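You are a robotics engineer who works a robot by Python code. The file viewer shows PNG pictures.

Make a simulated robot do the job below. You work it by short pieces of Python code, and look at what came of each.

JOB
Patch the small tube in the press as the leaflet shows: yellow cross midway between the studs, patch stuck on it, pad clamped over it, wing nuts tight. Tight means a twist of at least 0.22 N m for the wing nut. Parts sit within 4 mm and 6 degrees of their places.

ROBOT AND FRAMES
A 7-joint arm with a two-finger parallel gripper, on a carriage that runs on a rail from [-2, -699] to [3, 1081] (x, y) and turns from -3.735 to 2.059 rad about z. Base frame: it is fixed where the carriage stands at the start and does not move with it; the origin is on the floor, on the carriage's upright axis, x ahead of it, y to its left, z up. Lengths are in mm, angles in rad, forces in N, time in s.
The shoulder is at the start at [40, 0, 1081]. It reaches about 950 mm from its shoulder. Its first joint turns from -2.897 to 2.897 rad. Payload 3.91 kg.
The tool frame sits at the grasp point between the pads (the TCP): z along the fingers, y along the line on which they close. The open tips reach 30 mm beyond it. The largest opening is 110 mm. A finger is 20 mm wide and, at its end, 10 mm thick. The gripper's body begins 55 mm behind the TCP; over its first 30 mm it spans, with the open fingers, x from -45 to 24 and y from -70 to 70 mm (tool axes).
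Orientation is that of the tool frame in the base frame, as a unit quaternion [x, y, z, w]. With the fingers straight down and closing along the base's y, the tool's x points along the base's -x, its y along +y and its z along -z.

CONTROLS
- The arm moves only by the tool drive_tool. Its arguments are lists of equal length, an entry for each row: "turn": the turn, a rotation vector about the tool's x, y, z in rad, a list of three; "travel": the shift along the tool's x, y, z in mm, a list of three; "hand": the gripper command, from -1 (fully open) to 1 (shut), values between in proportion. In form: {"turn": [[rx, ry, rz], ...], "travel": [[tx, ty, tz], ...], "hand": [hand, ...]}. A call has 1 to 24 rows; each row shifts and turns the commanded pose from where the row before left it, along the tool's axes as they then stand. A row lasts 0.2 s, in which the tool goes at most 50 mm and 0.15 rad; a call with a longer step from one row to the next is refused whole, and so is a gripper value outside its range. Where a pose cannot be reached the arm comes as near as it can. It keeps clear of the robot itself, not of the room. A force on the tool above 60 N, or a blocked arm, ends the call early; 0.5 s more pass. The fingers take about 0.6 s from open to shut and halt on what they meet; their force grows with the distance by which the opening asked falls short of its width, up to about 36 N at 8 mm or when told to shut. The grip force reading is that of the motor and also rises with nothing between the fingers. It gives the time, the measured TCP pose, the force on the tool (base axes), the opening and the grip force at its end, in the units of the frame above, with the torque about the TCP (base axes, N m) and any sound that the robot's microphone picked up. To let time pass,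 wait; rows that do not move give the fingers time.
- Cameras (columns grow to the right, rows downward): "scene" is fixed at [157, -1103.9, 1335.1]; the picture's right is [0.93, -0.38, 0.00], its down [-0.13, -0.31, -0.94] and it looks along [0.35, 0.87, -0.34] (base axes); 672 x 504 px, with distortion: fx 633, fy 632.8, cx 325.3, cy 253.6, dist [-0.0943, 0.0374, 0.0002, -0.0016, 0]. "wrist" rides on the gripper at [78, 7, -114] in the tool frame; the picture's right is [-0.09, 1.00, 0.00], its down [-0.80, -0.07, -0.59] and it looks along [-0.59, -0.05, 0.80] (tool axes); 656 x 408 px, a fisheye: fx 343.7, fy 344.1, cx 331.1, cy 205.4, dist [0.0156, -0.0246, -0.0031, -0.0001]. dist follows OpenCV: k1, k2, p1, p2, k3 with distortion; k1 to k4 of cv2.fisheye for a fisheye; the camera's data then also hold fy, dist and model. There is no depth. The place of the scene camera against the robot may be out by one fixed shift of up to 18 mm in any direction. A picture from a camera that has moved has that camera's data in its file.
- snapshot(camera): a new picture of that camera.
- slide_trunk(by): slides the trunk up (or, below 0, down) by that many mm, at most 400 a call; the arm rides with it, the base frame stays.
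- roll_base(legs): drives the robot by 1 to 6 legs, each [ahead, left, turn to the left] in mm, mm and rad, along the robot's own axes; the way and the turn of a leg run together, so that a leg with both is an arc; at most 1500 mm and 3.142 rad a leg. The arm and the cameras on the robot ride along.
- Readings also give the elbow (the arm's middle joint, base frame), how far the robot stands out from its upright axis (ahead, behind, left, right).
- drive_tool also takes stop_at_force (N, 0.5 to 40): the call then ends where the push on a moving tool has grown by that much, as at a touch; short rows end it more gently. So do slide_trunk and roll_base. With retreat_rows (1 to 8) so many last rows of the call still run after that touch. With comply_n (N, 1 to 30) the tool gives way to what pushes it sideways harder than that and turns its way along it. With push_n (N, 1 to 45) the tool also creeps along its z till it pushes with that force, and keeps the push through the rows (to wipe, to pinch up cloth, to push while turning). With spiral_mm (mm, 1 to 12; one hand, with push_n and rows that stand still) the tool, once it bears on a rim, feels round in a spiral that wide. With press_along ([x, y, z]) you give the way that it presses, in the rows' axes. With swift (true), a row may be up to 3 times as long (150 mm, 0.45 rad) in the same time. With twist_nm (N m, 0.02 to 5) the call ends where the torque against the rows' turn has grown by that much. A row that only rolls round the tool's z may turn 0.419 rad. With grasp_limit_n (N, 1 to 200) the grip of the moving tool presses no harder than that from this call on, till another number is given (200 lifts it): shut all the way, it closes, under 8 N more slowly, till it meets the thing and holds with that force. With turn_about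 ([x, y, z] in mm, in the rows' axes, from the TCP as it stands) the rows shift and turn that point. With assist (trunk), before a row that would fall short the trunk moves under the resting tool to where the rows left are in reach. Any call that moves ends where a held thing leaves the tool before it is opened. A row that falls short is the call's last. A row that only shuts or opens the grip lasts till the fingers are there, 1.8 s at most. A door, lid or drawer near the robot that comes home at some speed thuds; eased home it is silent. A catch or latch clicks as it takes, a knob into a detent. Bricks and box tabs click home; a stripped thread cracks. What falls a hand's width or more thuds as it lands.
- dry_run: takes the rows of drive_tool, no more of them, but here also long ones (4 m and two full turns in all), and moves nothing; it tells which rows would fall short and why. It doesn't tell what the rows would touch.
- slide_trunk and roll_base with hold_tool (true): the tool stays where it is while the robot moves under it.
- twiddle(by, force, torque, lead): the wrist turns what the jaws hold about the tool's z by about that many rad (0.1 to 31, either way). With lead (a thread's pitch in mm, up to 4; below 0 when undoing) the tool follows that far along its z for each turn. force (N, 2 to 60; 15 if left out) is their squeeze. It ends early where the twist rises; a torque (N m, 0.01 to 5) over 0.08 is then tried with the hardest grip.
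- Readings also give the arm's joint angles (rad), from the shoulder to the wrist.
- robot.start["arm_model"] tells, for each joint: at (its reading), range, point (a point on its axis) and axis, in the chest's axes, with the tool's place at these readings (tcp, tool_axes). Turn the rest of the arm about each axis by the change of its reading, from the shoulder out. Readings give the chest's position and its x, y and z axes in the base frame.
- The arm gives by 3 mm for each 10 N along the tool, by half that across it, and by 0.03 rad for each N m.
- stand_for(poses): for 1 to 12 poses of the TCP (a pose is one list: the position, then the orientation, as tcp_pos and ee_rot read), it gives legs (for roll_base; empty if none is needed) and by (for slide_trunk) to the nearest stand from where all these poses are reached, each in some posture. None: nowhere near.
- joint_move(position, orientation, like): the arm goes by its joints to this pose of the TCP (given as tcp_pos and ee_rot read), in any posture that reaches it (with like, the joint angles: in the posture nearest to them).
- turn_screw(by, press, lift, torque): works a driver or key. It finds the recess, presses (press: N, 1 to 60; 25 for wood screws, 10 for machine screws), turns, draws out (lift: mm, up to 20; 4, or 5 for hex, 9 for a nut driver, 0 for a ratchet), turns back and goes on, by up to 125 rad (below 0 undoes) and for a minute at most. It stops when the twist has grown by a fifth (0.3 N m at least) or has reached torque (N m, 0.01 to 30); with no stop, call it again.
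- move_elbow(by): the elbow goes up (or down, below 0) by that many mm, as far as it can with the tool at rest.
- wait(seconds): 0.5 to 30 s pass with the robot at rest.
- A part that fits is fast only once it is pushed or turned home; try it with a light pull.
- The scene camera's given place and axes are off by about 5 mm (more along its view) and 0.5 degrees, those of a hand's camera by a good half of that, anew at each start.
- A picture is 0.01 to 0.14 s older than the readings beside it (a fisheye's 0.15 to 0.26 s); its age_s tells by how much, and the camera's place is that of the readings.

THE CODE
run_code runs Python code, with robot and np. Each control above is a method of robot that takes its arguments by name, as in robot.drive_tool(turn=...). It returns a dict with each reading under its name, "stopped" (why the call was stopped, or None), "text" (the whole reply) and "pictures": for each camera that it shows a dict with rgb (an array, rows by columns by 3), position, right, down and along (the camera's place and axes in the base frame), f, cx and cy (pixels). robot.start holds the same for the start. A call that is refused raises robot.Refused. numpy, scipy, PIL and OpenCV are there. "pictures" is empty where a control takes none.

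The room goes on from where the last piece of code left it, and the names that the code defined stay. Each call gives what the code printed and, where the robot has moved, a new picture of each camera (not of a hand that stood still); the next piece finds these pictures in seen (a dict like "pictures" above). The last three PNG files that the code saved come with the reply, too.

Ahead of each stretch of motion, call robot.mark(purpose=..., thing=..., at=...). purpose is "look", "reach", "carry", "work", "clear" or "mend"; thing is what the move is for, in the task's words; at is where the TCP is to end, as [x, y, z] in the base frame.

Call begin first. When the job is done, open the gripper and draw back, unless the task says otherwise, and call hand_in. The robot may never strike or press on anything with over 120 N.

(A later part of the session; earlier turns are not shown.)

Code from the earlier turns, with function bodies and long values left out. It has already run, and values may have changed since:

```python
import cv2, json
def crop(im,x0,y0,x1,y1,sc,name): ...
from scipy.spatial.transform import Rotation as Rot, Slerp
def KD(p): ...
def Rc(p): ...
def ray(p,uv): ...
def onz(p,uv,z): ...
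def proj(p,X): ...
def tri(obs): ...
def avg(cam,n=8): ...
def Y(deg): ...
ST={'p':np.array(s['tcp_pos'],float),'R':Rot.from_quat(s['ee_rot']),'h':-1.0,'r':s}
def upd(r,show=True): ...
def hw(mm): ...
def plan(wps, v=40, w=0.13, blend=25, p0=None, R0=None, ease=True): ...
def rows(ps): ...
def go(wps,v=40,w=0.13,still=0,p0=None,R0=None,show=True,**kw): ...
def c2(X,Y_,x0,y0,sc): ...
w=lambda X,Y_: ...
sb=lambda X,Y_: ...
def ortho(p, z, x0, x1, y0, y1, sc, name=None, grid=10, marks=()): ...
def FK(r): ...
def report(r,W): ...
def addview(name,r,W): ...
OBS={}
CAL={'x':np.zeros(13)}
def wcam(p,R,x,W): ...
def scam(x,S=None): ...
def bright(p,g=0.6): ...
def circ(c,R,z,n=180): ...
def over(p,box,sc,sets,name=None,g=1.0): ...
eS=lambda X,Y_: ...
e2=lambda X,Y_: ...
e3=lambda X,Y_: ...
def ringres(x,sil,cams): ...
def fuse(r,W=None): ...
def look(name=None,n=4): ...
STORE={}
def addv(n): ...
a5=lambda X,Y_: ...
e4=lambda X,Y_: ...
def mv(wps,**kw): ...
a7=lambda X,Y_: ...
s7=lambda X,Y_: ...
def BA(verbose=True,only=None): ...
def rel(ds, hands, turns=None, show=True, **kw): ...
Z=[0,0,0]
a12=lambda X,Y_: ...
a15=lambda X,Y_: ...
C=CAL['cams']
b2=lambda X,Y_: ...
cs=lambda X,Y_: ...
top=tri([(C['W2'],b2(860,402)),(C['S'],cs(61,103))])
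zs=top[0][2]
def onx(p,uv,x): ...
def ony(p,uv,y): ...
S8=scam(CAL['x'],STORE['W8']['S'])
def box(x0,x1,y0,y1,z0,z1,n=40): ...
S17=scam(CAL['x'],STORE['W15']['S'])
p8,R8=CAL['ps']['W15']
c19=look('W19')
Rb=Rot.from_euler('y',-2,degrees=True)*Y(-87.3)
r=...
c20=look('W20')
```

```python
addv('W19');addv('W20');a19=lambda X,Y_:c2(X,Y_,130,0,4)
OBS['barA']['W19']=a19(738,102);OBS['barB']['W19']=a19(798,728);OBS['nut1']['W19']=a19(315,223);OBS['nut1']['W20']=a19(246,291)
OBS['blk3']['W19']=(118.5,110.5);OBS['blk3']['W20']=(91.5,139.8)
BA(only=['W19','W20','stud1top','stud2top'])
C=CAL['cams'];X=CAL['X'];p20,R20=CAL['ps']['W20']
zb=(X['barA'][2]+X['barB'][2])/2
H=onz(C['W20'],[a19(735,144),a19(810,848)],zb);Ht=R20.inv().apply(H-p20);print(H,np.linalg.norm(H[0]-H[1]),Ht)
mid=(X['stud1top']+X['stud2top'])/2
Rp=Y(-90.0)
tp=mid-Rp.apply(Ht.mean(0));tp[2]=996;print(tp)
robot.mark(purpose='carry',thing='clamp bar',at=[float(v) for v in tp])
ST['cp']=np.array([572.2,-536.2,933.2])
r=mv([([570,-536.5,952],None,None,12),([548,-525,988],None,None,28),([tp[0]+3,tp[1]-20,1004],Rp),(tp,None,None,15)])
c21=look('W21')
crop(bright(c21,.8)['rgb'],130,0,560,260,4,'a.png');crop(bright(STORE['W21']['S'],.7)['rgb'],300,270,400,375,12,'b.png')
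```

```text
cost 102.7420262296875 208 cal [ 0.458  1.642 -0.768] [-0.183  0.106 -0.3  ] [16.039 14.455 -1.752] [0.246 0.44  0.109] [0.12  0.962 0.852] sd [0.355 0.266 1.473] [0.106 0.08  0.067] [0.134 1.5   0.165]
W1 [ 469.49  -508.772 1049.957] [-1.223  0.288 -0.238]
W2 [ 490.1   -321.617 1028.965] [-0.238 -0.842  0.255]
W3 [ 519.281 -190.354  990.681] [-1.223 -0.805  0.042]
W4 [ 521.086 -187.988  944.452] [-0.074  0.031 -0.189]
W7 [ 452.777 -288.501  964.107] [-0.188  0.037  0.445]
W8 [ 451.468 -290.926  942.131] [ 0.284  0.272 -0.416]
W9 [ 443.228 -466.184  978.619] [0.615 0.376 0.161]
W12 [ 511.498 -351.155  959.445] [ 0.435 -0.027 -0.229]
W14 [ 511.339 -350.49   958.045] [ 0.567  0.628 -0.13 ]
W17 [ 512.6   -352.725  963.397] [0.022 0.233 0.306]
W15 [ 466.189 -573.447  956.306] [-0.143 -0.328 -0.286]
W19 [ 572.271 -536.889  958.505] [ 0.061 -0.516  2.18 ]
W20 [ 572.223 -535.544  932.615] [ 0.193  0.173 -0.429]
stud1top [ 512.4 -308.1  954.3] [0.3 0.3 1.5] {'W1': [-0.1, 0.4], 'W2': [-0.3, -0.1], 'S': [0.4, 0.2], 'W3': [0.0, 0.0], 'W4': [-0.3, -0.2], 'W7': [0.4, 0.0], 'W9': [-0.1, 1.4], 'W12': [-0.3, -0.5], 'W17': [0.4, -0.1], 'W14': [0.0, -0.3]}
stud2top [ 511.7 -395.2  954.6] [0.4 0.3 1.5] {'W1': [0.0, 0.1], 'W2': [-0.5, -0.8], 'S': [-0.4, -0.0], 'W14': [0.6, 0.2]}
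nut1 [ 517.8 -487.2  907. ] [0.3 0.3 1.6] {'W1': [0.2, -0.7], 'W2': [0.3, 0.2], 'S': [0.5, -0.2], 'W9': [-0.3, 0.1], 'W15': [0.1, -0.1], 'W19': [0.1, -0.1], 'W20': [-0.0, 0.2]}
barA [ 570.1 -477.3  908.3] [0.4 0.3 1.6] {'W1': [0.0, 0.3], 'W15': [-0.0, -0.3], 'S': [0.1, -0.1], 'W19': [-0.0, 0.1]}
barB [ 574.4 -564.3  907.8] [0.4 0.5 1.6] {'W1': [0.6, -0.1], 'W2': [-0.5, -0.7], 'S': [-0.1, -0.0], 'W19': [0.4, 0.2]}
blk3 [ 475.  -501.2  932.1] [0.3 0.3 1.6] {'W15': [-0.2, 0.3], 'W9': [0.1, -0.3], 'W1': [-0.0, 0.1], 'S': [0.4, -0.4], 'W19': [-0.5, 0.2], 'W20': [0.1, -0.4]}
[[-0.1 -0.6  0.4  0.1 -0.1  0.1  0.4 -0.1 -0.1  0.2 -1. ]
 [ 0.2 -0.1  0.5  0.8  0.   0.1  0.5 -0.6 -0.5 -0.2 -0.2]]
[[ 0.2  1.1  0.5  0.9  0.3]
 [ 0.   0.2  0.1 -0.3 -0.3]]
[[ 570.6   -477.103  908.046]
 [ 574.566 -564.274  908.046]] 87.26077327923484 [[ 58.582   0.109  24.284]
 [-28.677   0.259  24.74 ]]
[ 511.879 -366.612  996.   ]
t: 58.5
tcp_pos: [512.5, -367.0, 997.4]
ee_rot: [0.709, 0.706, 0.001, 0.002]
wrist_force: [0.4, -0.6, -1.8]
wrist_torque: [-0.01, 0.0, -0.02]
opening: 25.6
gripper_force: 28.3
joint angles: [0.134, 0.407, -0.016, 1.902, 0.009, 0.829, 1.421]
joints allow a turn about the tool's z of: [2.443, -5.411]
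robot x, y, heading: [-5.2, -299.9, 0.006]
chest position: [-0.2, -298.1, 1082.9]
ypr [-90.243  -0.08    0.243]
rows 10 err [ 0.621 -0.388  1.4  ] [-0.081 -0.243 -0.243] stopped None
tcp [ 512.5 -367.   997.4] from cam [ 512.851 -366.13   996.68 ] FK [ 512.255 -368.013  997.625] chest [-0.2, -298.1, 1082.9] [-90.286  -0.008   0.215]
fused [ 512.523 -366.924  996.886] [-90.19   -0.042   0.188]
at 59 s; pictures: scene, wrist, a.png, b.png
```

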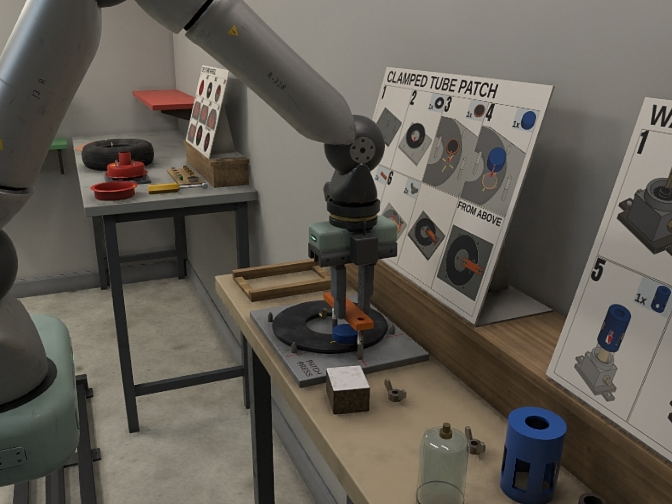

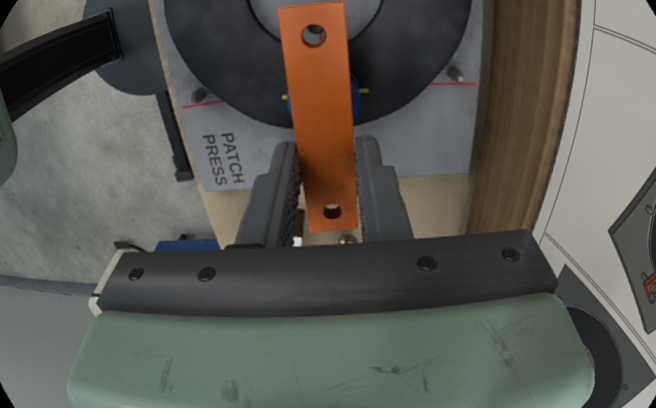

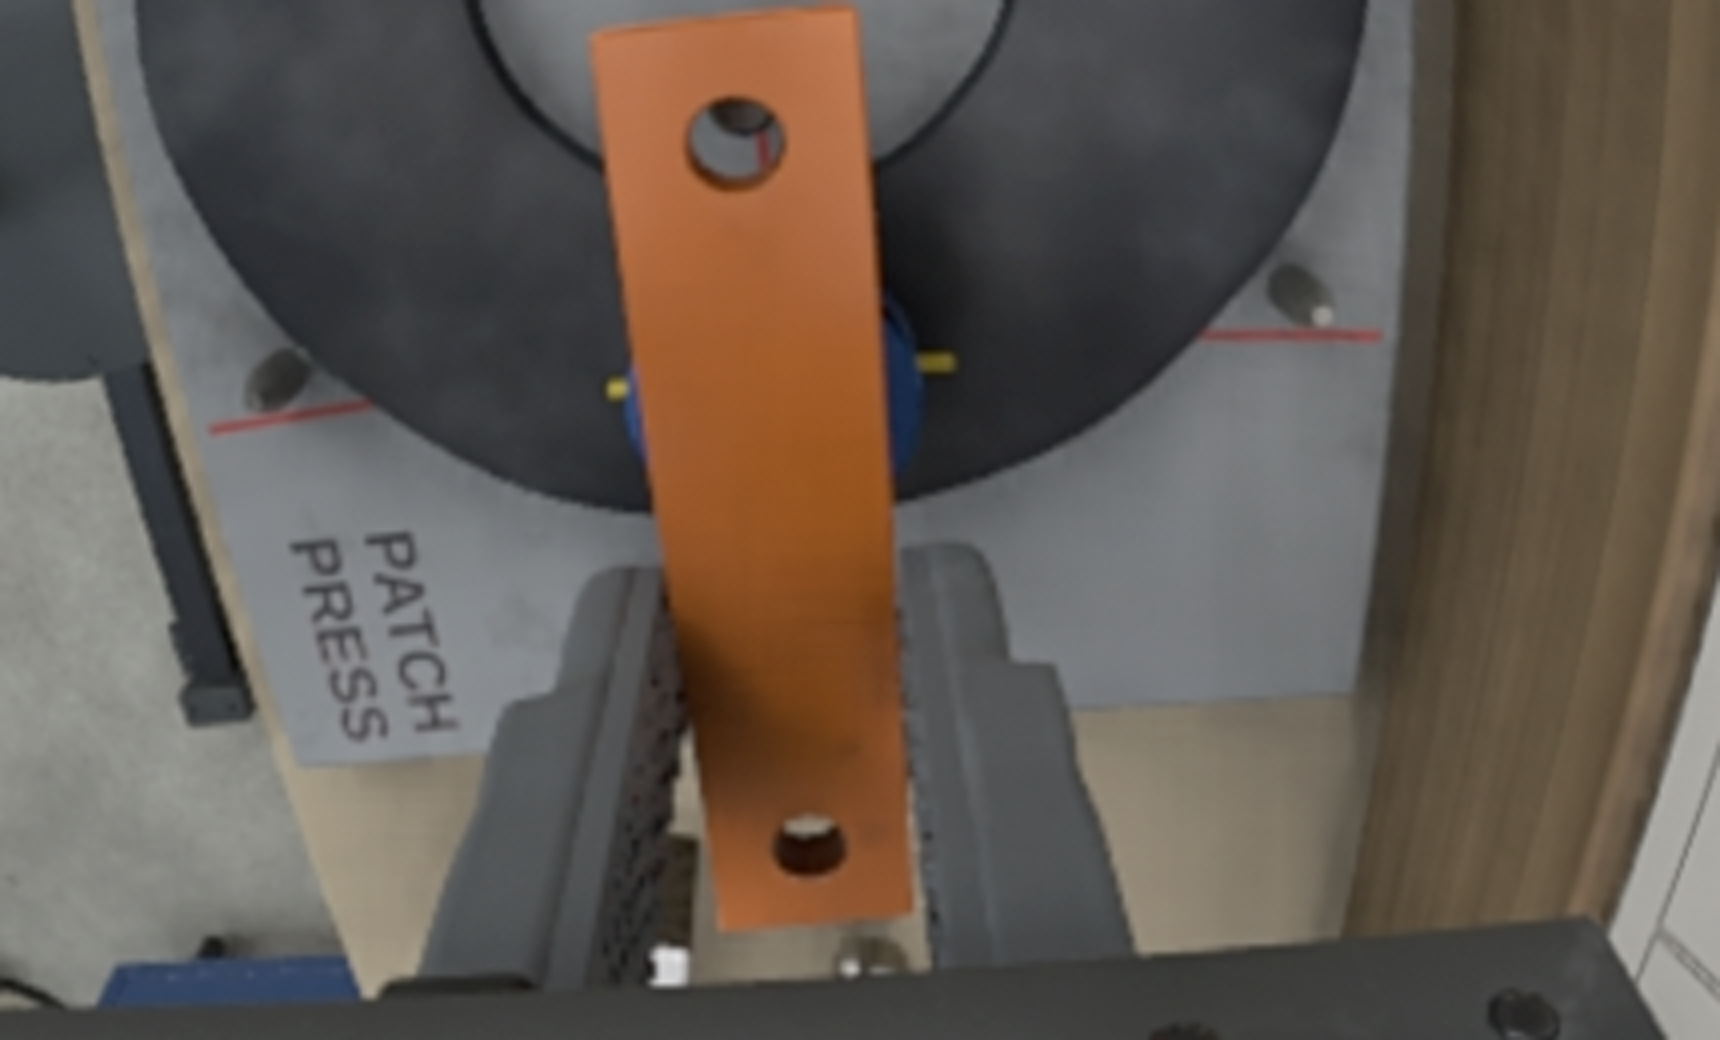

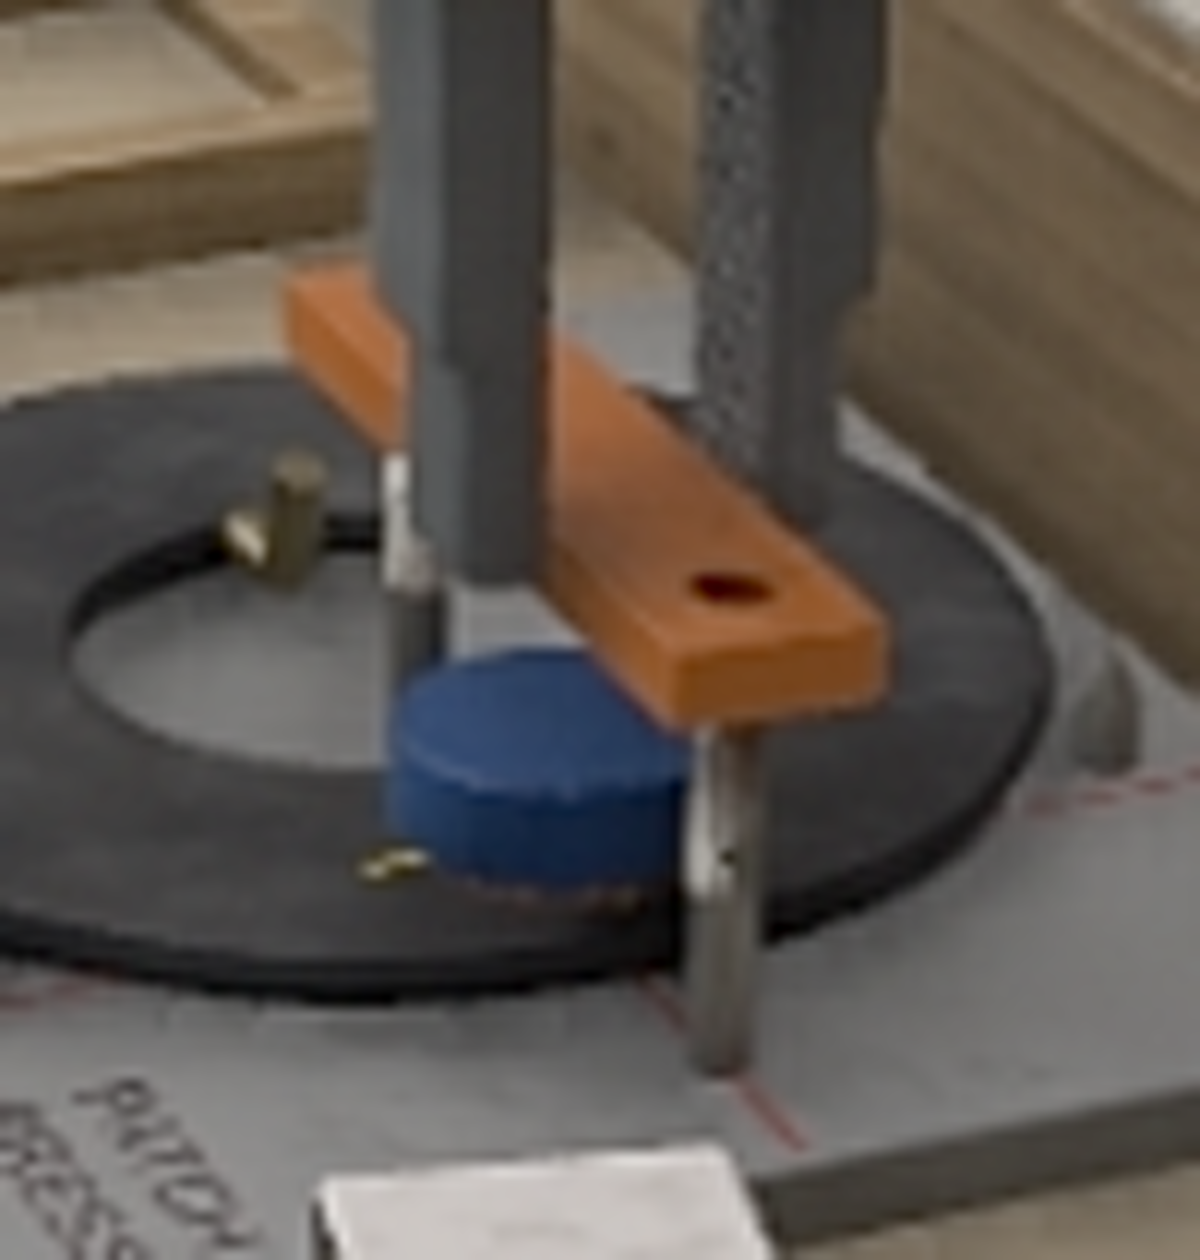

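```python
old=STORE['W21']['W']['rgb'];c21=look('W21')
g=lambda a:cv2.cvtColor(a,cv2.COLOR_RGB2GRAY).astype(np.float32)
print('shift',cv2.phaseCorrelate(g(old)[70:200,175:255],g(c21['rgb'])[70:200,175:255]))
addv('W21')
for k,uv in {'redend3':(209,431),'redend2':(1381,336),'peg1':(258,402),'peg4':(1323,315),'plc':(302,769),'plc2':(1356,694)}.items(): OBS[k]['W21']=a19(*uv)
BA(only=['W21','stud1top','stud2top','redend','redx'])
C=CAL['cams'];X=CAL['X'];p21,R21=CAL['ps']['W21']
Hn=p21+R21.apply(Ht);print(Hn)
print(proj(C['S'],Hn[1]),c2(729,587,300,270,12))
s1=X['stud1top'];s2=X['stud2top']
over(C['W21'],(290,10,340,60),20,[circ(s1,4,s1[2]-1.5,60),circ(Hn[0],4.75,Hn[0][2],60),circ(Hn[0],4.75,Hn[0][2]-9,60)],'a.png',.7)
over(C['W14'],(235,170,290,255),14,[circ(s2,4,s2[2]-1.5,60),circ(s2,2.8,s2[2],60),circ(s2,4,909.8,60)],'b.png',.7)
over(C['W14'],(375,70,435,150),14,[circ(s1,4,s1[2]-1.5,60),circ(s1,2.8,s1[2],60),circ(s1,4,909.8,60)],'c.png',.7);
```

```text
tcp [ 512.5 -367.   997.4] from cam [ 512.851 -366.13   996.68 ] FK [ 512.255 -368.013  997.625] chest [-0.2, -298.1, 1082.9] [-90.286  -0.008   0.215]
fused [ 512.523 -366.924  996.886] [-90.19   -0.042   0.188]
shift ((-0.008909495750607732, 0.5068823037824046), 0.9958432034209922)
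cost 114.5706993207386 220 cal [ 0.405  1.735 -0.591] [-0.214  0.079 -0.309] [15.889 14.245 -1.377] [0.227 0.451 0.091] [0.101 0.913 0.801] sd [0.343 0.26  1.454] [0.099 0.078 0.067] [0.134 1.482 0.164]
W1 [ 469.459 -508.759 1050.06 ] [-1.254  0.301 -0.135]
W2 [ 490.097 -321.554 1028.972] [-0.241 -0.779  0.262]
W3 [ 519.3   -190.323  990.639] [-1.204 -0.773  0.   ]
W4 [ 521.127 -187.973  944.402] [-0.032  0.046 -0.238]
W7 [ 452.9   -288.391  964.065] [-0.065  0.147  0.403]
W8 [ 451.603 -290.801  942.163] [ 0.419  0.397 -0.384]
W9 [ 443.236 -466.153  978.705] [0.623 0.406 0.248]
W12 [ 511.526 -351.054  959.46 ] [ 0.463  0.073 -0.213]
W14 [ 511.376 -350.398  958.058] [ 0.603  0.72  -0.118]
W17 [ 512.628 -352.617  963.396] [0.051 0.341 0.306]
W15 [ 466.249 -573.409  956.371] [-0.083 -0.29  -0.221]
W19 [ 572.39  -536.826  958.539] [ 0.181 -0.454  2.214]
W20 [ 572.282 -535.511  932.575] [ 0.252  0.205 -0.469]
W21 [ 511.655 -368.02   996.743] [-0.868 -1.096 -0.143]
redx [ 512.5 -352.   909.8] [0.3 0.3 1.5] {'W1': [-0.3, -0.7], 'W2': [0.4, 0.4], 'S': [-0.2, 0.1], 'W3': [-0.8, 0.1], 'W4': [0.4, -0.0]}
plc [ 415.3 -418.4  909.4] [0.3 0.3 1.5] {'W1': [-0.5, 0.2], 'W2': [-0.5, 0.2], 'S': [-0.1, -0.5], 'W9': [0.4, 0.0], 'W21': [-0.6, -0.2]}
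plc2 [ 608.5 -418.7  909.7] [0.4 0.4 1.5] {'W1': [-0.6, -0.0], 'W2': [0.3, 0.2], 'S': [0.2, -0.4], 'W21': [-0.4, -0.2]}
stud1top [ 512.6 -308.1  954.2] [0.3 0.3 1.5] {'W1': [-0.0, 0.3], 'W2': [-0.3, -0.2], 'S': [0.4, 0.3], 'W3': [0.0, 0.0], 'W4': [-0.3, -0.2], 'W7': [0.4, 0.0], 'W9': [-0.1, 1.4], 'W12': [-0.3, -0.5], 'W17': [0.4, -0.0], 'W14': [0.0, -0.3]}
stud2top [ 511.8 -395.2  954.5] [0.4 0.3 1.5] {'W1': [0.0, 0.1], 'W2': [-0.5, -0.8], 'S': [-0.4, -0.0], 'W14': [0.6, 0.2]}
peg1 [ 434.6 -344.4  924.4] [0.2 0.3 1.5] {'W1': [0.4, 0.2], 'W2': [0.2, 0.1], 'S': [-0.5, 0.3], 'W4': [0.0, -0.1], 'W9': [-0.3, 0.0], 'W12': [0.6, 0.4], 'W17': [-0.2, -0.3], 'W21': [-0.1, 0.9]}
redend [ 512.5 -300.   909.8] [0.3 0.3 1.5] {'W2': [0.4, -0.3], 'W3': [-0.1, -0.3], 'W4': [0.2, 0.1], 'W7': [-0.1, 0.0], 'W8': [0.1, 0.0], 'W9': [-0.2, 0.1], 'W12': [0.2, -0.1], 'W17': [-0.1, 0.2], 'W14': [-0.2, 0.2]}
redend2 [ 606.  -352.4  909.8] [0.4 0.4 1.5] {'W2': [0.0, -0.3], 'W3': [0.3, -1.2], 'W4': [0.0, 0.6], 'W8': [-0.0, -0.1], 'W21': [0.2, 0.4]}
redend3 [ 419.  -351.6  909.8] [0.3 0.3 1.5] {'W4': [0.1, 0.2], 'W2': [0.5, -0.2], 'W1': [-0.3, -0.9], 'W7': [0.2, 0.2], 'W9': [0.3, -0.1], 'W12': [-0.2, -0.1], 'W17': [-0.1, 0.1], 'W21': [1.3, -0.1]}
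peg4 [ 590.4 -344.6  923.6] [0.4 0.4 1.6] {'W8': [0.4, 0.1], 'W2': [-0.4, 1.5], 'W3': [0.1, -0.7], 'W4': [-0.0, 0.1], 'S': [-0.4, 0.6], 'W21': [-0.2, -0.2]}
[[-0.1 -0.6  0.3  0.  -0.1  0.   0.4 -0.1 -0.2  0.2 -1.1]
 [ 0.1 -0.1  0.5  0.8 -0.   0.1  0.5 -0.6 -0.5 -0.2 -0.3]]
[[ 0.1  1.   0.4  0.8  0.3]
 [-0.   0.2  0.1 -0.4 -0.4]]
[[ 512.034 -309.46   972.408]
 [ 511.891 -396.72   972.029]]
[360.603 317.472] (360.2916666666667, 318.4583333333333)
at 59 s; pictures: a.png, b.png, c.png
```

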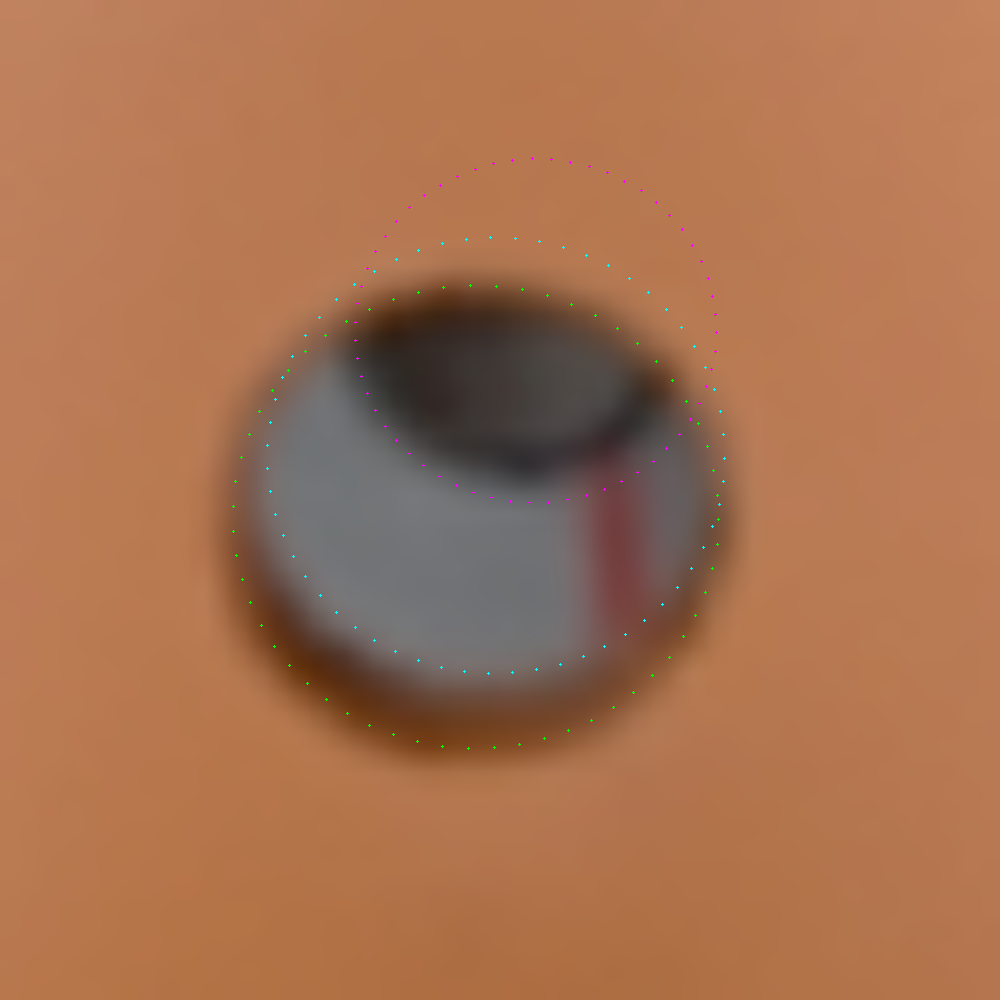

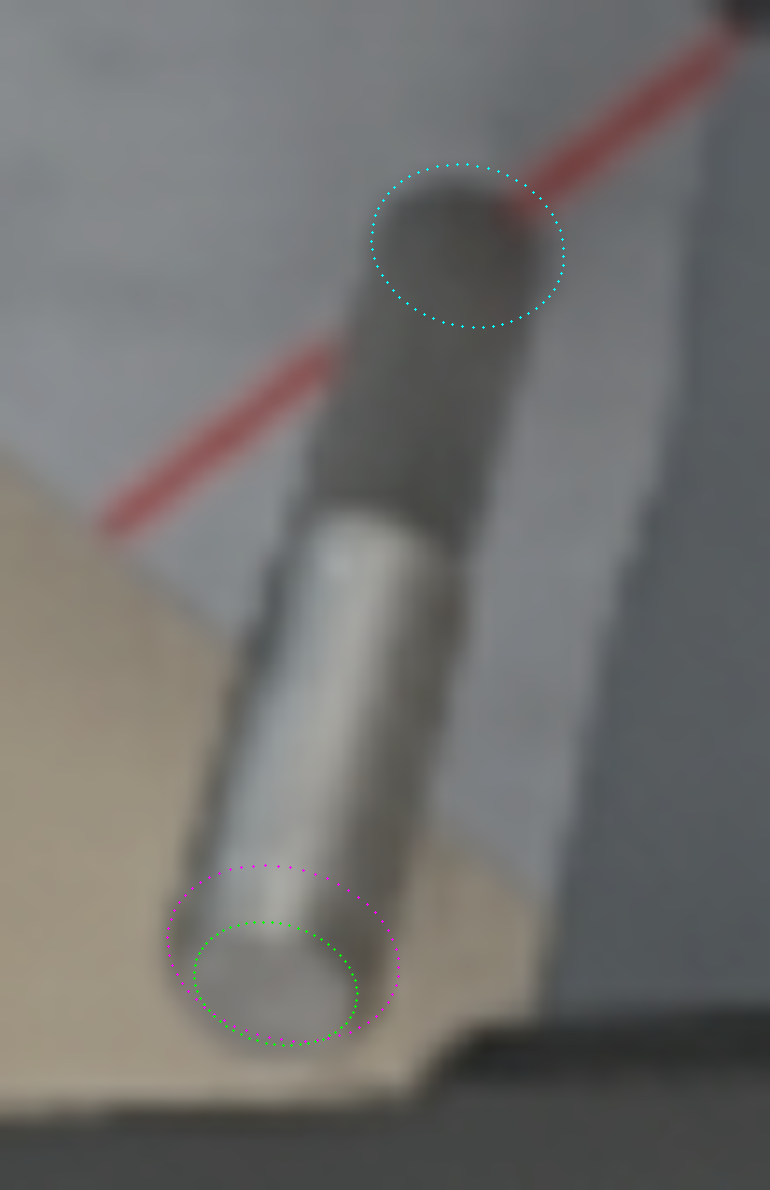

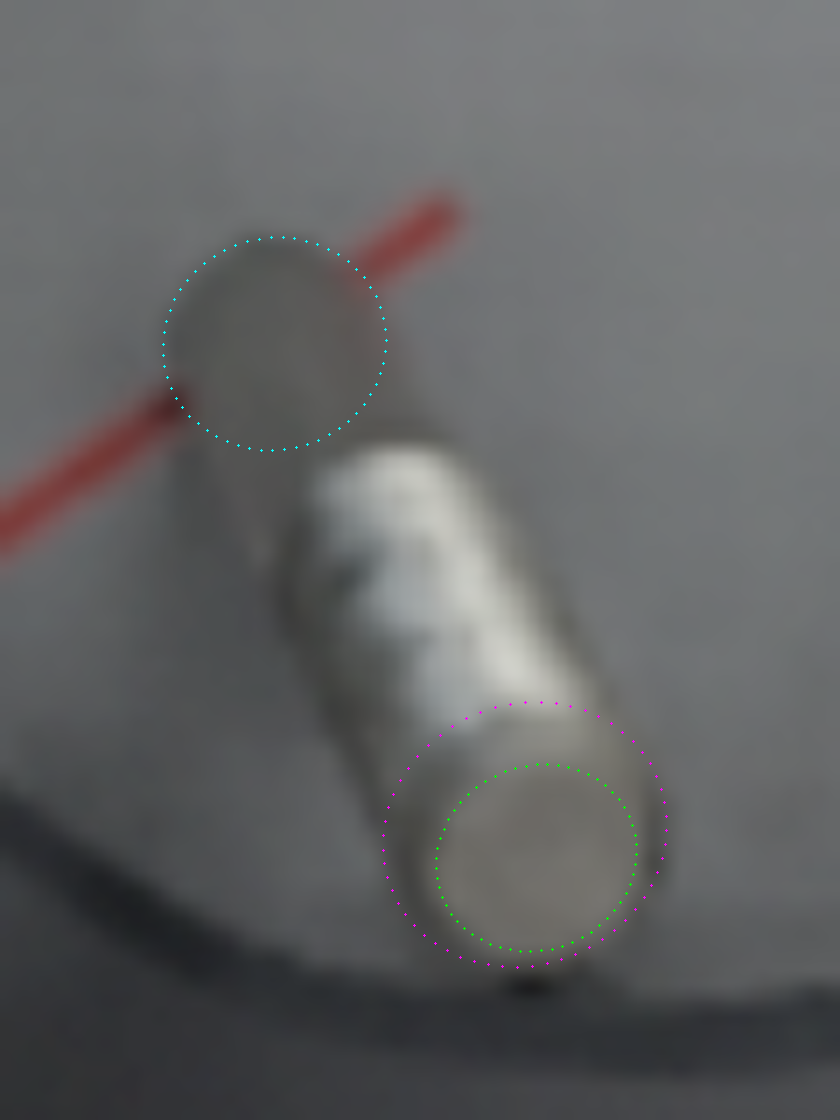

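```python
ST['cp']=p21.copy()
robot.mark(purpose='carry',thing='clamp bar',at=[511.9,-366.4,967.5])
r=mv([([511.9,-366.4,992],None,None,3),([511.9,-366.4,984],None,None,2.5),([511.9,-366.4,971],None,None,5),([511.9,-366.4,964],None,None,2.5)],stop_at_force=5)
c22=look('W22')
crop(bright(c22,.8)['rgb'],130,0,560,260,4,'a.png');crop(bright(STORE['W22']['S'],.7)['rgb'],300,270,400,375,12,'b.png')
```

```text
t: 61.2
tcp_pos: [510.9, -366.3, 970.7]
ee_rot: [0.708, 0.706, 0.001, 0.001]
wrist_force: [0.0, 0.7, -2.9]
wrist_torque: [-0.06, 0.01, 0.02]
opening: 25.6
gripper_force: 28.3
joint angles: [0.129, 0.45, -0.017, 1.923, 0.012, 0.766, 1.421]
joints allow a turn about the tool's z of: [2.443, -5.411]
robot x, y, heading: [-5.2, -299.8, 0.006]
chest position: [-0.2, -298.2, 1082.9]
stopped in row 11: the force on the tool changed by as much as was asked; the commanded pose now lies on the row's line, as far along as the tool got
ypr [-90.162   0.      0.162]
rows 12 err [-1.   0.1  6.7] [ 0.    -0.162 -0.162] stopped stopped in row 11: the force on the tool changed by as much as was asked; the commanded pose now lies on the row's line, as far along as the tool got
tcp [ 510.9 -366.3  970.7] from cam [ 510.901 -364.379  969.379] FK [ 512.254 -365.938  971.144] chest [-0.2, -298.2, 1082.9] [-90.182   0.035   0.165]
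fused [ 511.357 -365.422  970.062] [-90.146   0.027   0.159]
at 61 s; pictures: scene, wrist, a.png, b.png
```

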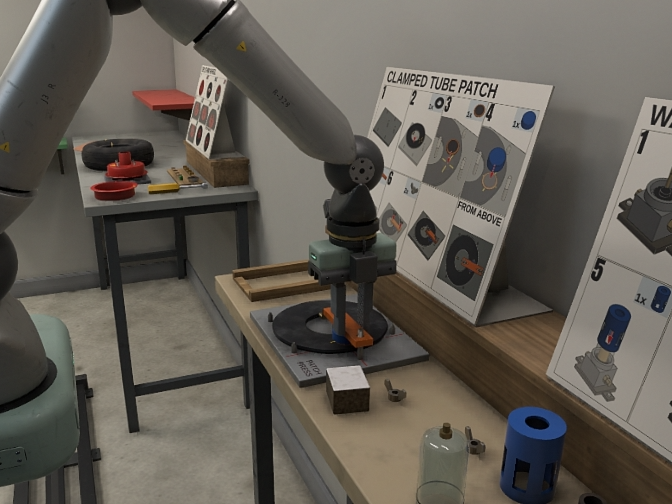

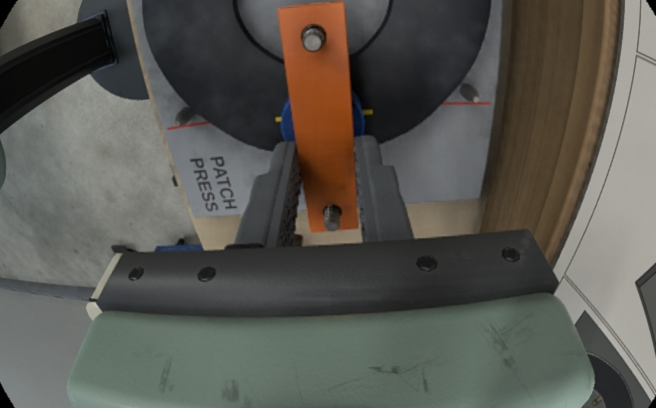

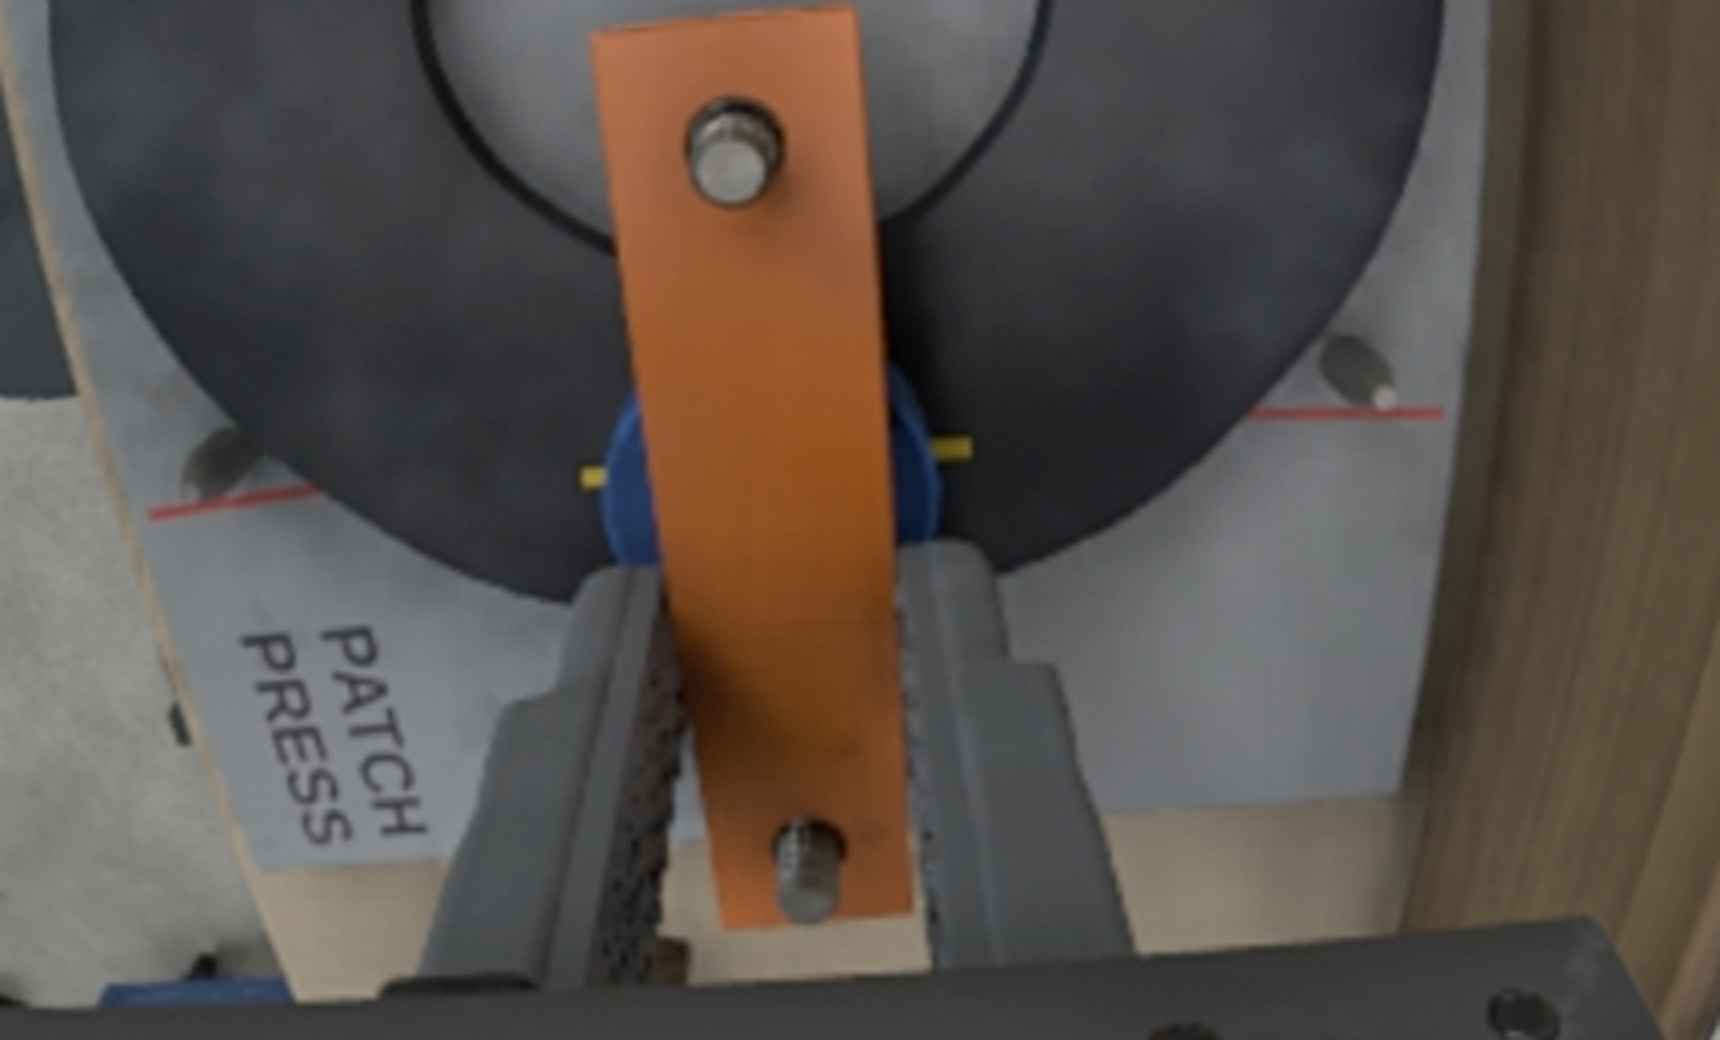

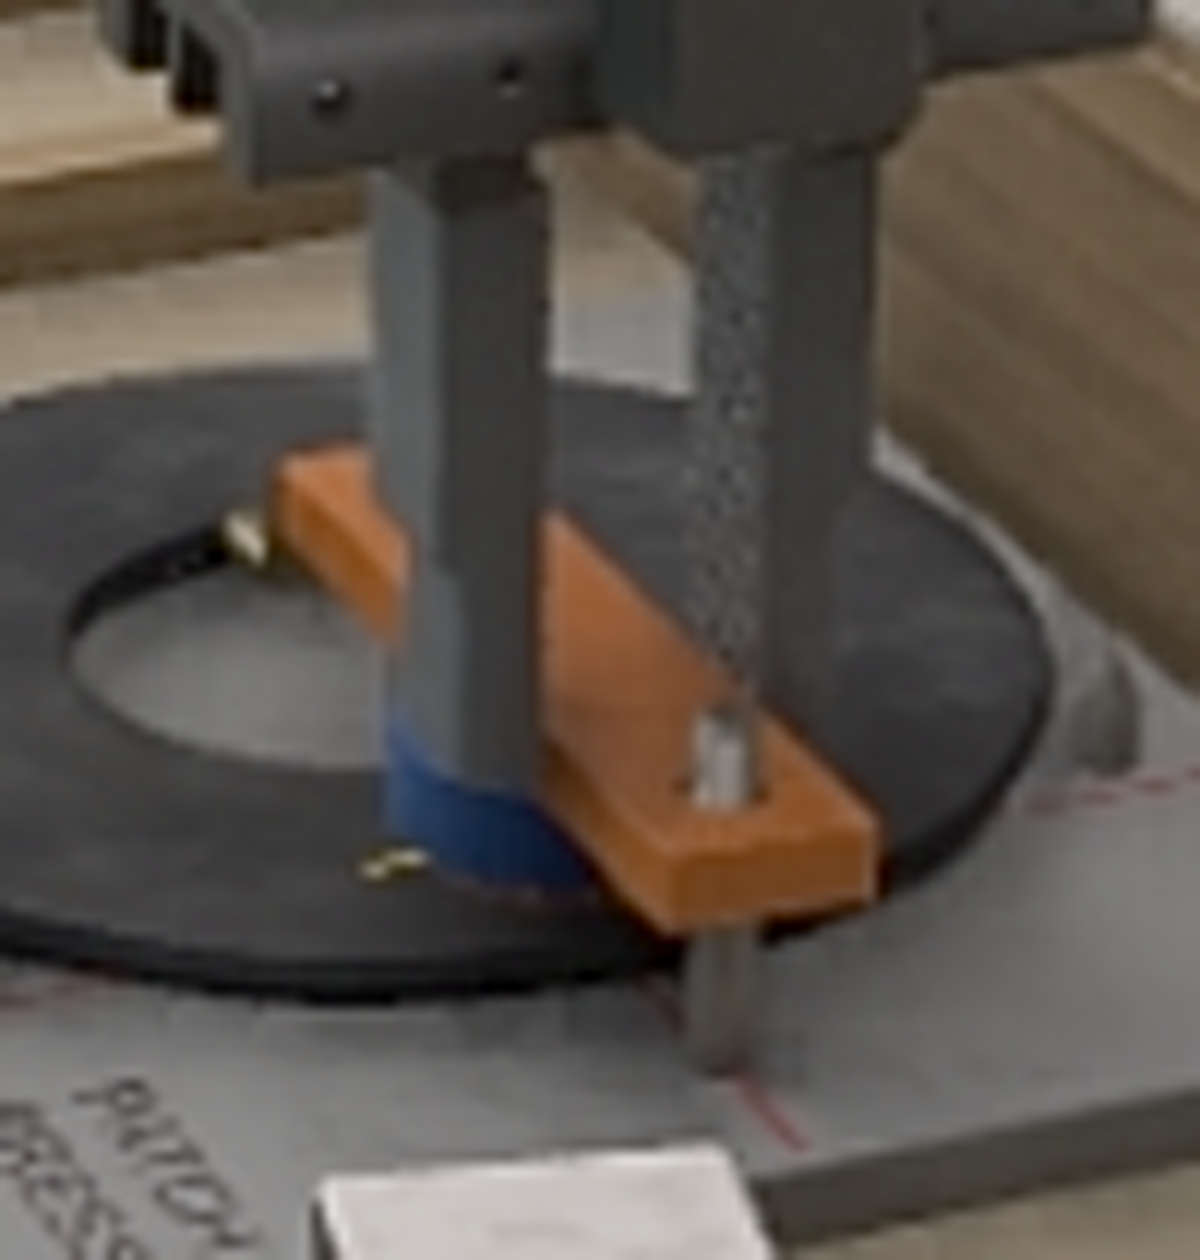

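```python
addv('W22')
for k,uv in {'redend3':(149,516),'redend2':(1443,413),'peg1':(194,490),'peg4':(1384,397),'plc':(258,872),'plc2':(1398,791),'stud1top':(731,172),'stud2top':(807,900)}.items(): OBS[k]['W22']=a19(*uv)
OBS['wg1']={'W19':a19(240,113),'W20':a19(152,170),'W15':a15(1622,380)};OBS['wg2']={'W19':a19(329,350),'W20':a19(261,441),'W15':a15(1449,517)}
BA(only=['wg1','wg2','nut1','stud1top','stud2top','redx'])
C=CAL['cams'];X=CAL['X'];n1=X['nut1'];d=X['wg1']-X['wg2'];yaw1=np.degrees(np.arctan2(-d[0],d[1]));print(yaw1)
ST['cp']=CAL['ps']['W22'][0].copy()
robot.mark(purpose='clear',thing='clamp bar',at=[512,-368,995])
r=rel([[0,0,-1.3],Z],[1,hw(36)],show=False,grasp_limit_n=200);print(r['wrist_force'])
robot.mark(purpose='reach',thing='wing nut',at=[float(n1[0]),float(n1[1]),960])
p=ST['cp']
r=mv([([p[0],p[1],992],None,None,16),([513,-385,1002],Y(-75),None,30),([n1[0],n1[1]+6,990],Y(yaw1-6),hw(50)),([n1[0],n1[1],975],Y(yaw1),None,20),([n1[0],n1[1],960],None,None,12)],w=0.145)
robot.snapshot(camera='wrist');c23=look('W23')
crop(bright(c23,.8)['rgb'],200,0,656,260,4,'a.png');ortho(c23,907,490,550,-520,-455,16,'b.png',5,[(ST['p'][0],ST['p'][1],4)]);crop(bright(STORE['W23']['S'],.7)['rgb'],300,270,430,420,9,'c.png')
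```

```text
cost 127.93704377092263 242 cal [ 0.506  1.723 -0.639] [-0.221  0.091 -0.305] [15.977 14.213 -1.6  ] [0.241 0.439 0.089] [0.115 0.979 0.842] sd [0.324 0.248 1.462] [0.091 0.075 0.067] [0.134 1.491 0.163]
W1 [ 469.453 -508.753 1050.033] [-1.259  0.308 -0.162]
W2 [ 490.076 -321.539 1028.95 ] [-0.262 -0.764  0.24 ]
W3 [ 519.236 -190.35   990.674] [-1.268 -0.801  0.035]
W4 [ 521.093 -187.983  944.423] [-0.067  0.036 -0.217]
W7 [ 452.748 -288.447  964.108] [-0.217  0.091  0.446]
W8 [ 451.466 -290.87   942.17 ] [ 0.282  0.328 -0.378]
W9 [ 443.226 -466.159  978.686] [0.613 0.401 0.229]
W12 [ 511.457 -351.077  959.461] [ 0.394  0.051 -0.212]
W14 [ 511.351 -350.423  957.967] [ 0.578  0.695 -0.209]
W17 [ 512.581 -352.631  963.355] [0.003 0.327 0.265]
W15 [ 466.156 -573.208  956.305] [-0.176 -0.089 -0.287]
W19 [ 572.36  -536.912  958.398] [ 0.15  -0.539  2.073]
W20 [ 572.338 -535.665  932.688] [ 0.307  0.052 -0.356]
W21 [ 511.55  -368.117  996.698] [-0.973 -1.193 -0.188]
W22 [ 512.079 -365.239  970.184] [0.722 0.183 0.122]
redx [ 512.3 -351.9  909.9] [0.3 0.3 1.5] {'W1': [-0.3, -0.7], 'W2': [0.4, 0.3], 'S': [-0.2, 0.1], 'W3': [-0.8, 0.1], 'W4': [0.4, 0.0]}
stud1top [ 512.4 -308.1  954.3] [0.2 0.2 1.5] {'W1': [0.0, 0.3], 'W2': [-0.3, -0.2], 'S': [0.3, 0.2], 'W3': [-0.0, 0.0], 'W4': [-0.4, -0.2], 'W7': [0.4, 0.1], 'W9': [-0.0, 1.4], 'W12': [-0.4, -0.5], 'W17': [0.3, -0.0], 'W14': [-0.0, -0.3], 'W22': [0.2, -0.2]}
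stud2top [ 511.8 -395.1  954.4] [0.3 0.3 1.5] {'W1': [-0.0, 0.1], 'W2': [-0.4, -0.8], 'S': [-0.4, 0.0], 'W14': [0.8, 0.2], 'W22': [-0.1, 0.1]}
nut1 [ 517.9 -487.2  906.9] [0.3 0.3 1.6] {'W1': [0.1, -0.6], 'W2': [0.3, 0.2], 'S': [0.4, -0.2], 'W9': [-0.4, 0.1], 'W15': [-0.2, 0.2], 'W19': [-0.0, -0.2], 'W20': [-0.1, -0.1]}
wg1 [ 514.5 -471.   917.3] [0.3 0.3 1.6] {'W19': [0.4, 0.1], 'W20': [-0.1, 0.2], 'W15': [0.3, -0.3]}
wg2 [ 520.4 -501.4  916.8] [0.4 0.3 1.6] {'W19': [-0.0, 0.2], 'W20': [0.4, 0.3], 'W15': [0.7, -1.1]}
[[-0.1 -0.6  0.3  0.  -0.2  0.   0.3 -0.2 -0.2  0.2 -1.1]
 [ 0.2 -0.1  0.5  0.8 -0.   0.1  0.5 -0.6 -0.5 -0.2 -0.2]]
[[ 0.1  1.   0.4  0.9  0.3]
 [ 0.   0.2  0.1 -0.3 -0.3]]
11.004952816431409
[0.4, -0.1, -0.2]
t: 65.4
tcp_pos: [518.3, -486.5, 960.7]
ee_rot: [-0.096, 0.995, 0.0, 0.005]
wrist_force: [0.1, -0.5, 0.0]
wrist_torque: [-0.02, 0.01, -0.02]
opening: 49.6
gripper_force: 0.0
joint angles: [0.62, 0.56, 0.314, 1.798, -0.223, 0.81, -0.389]
joints allow a turn about the tool's z of: [4.363, -3.316]
robot x, y, heading: [-5.2, -299.9, 0.006]
chest position: [-0.3, -298.1, 1082.7]
ypr [11.022 -0.571 -0.055]
rows 16 err [0.375 0.708 0.7  ] [ 0.055 -0.571  0.017] stopped None
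tcp [ 518.3 -486.5  960.7] from cam [ 519.284 -486.444  959.589] FK [ 518.399 -487.629  961.592] chest [-0.3, -298.1, 1082.7] [10.955 -0.531 -0.051]
fused [ 518.654 -486.747  960.29 ] [11.072 -0.56  -0.072]
at 65 s; pictures: scene, wrist, a.png, b.png, c.png
```

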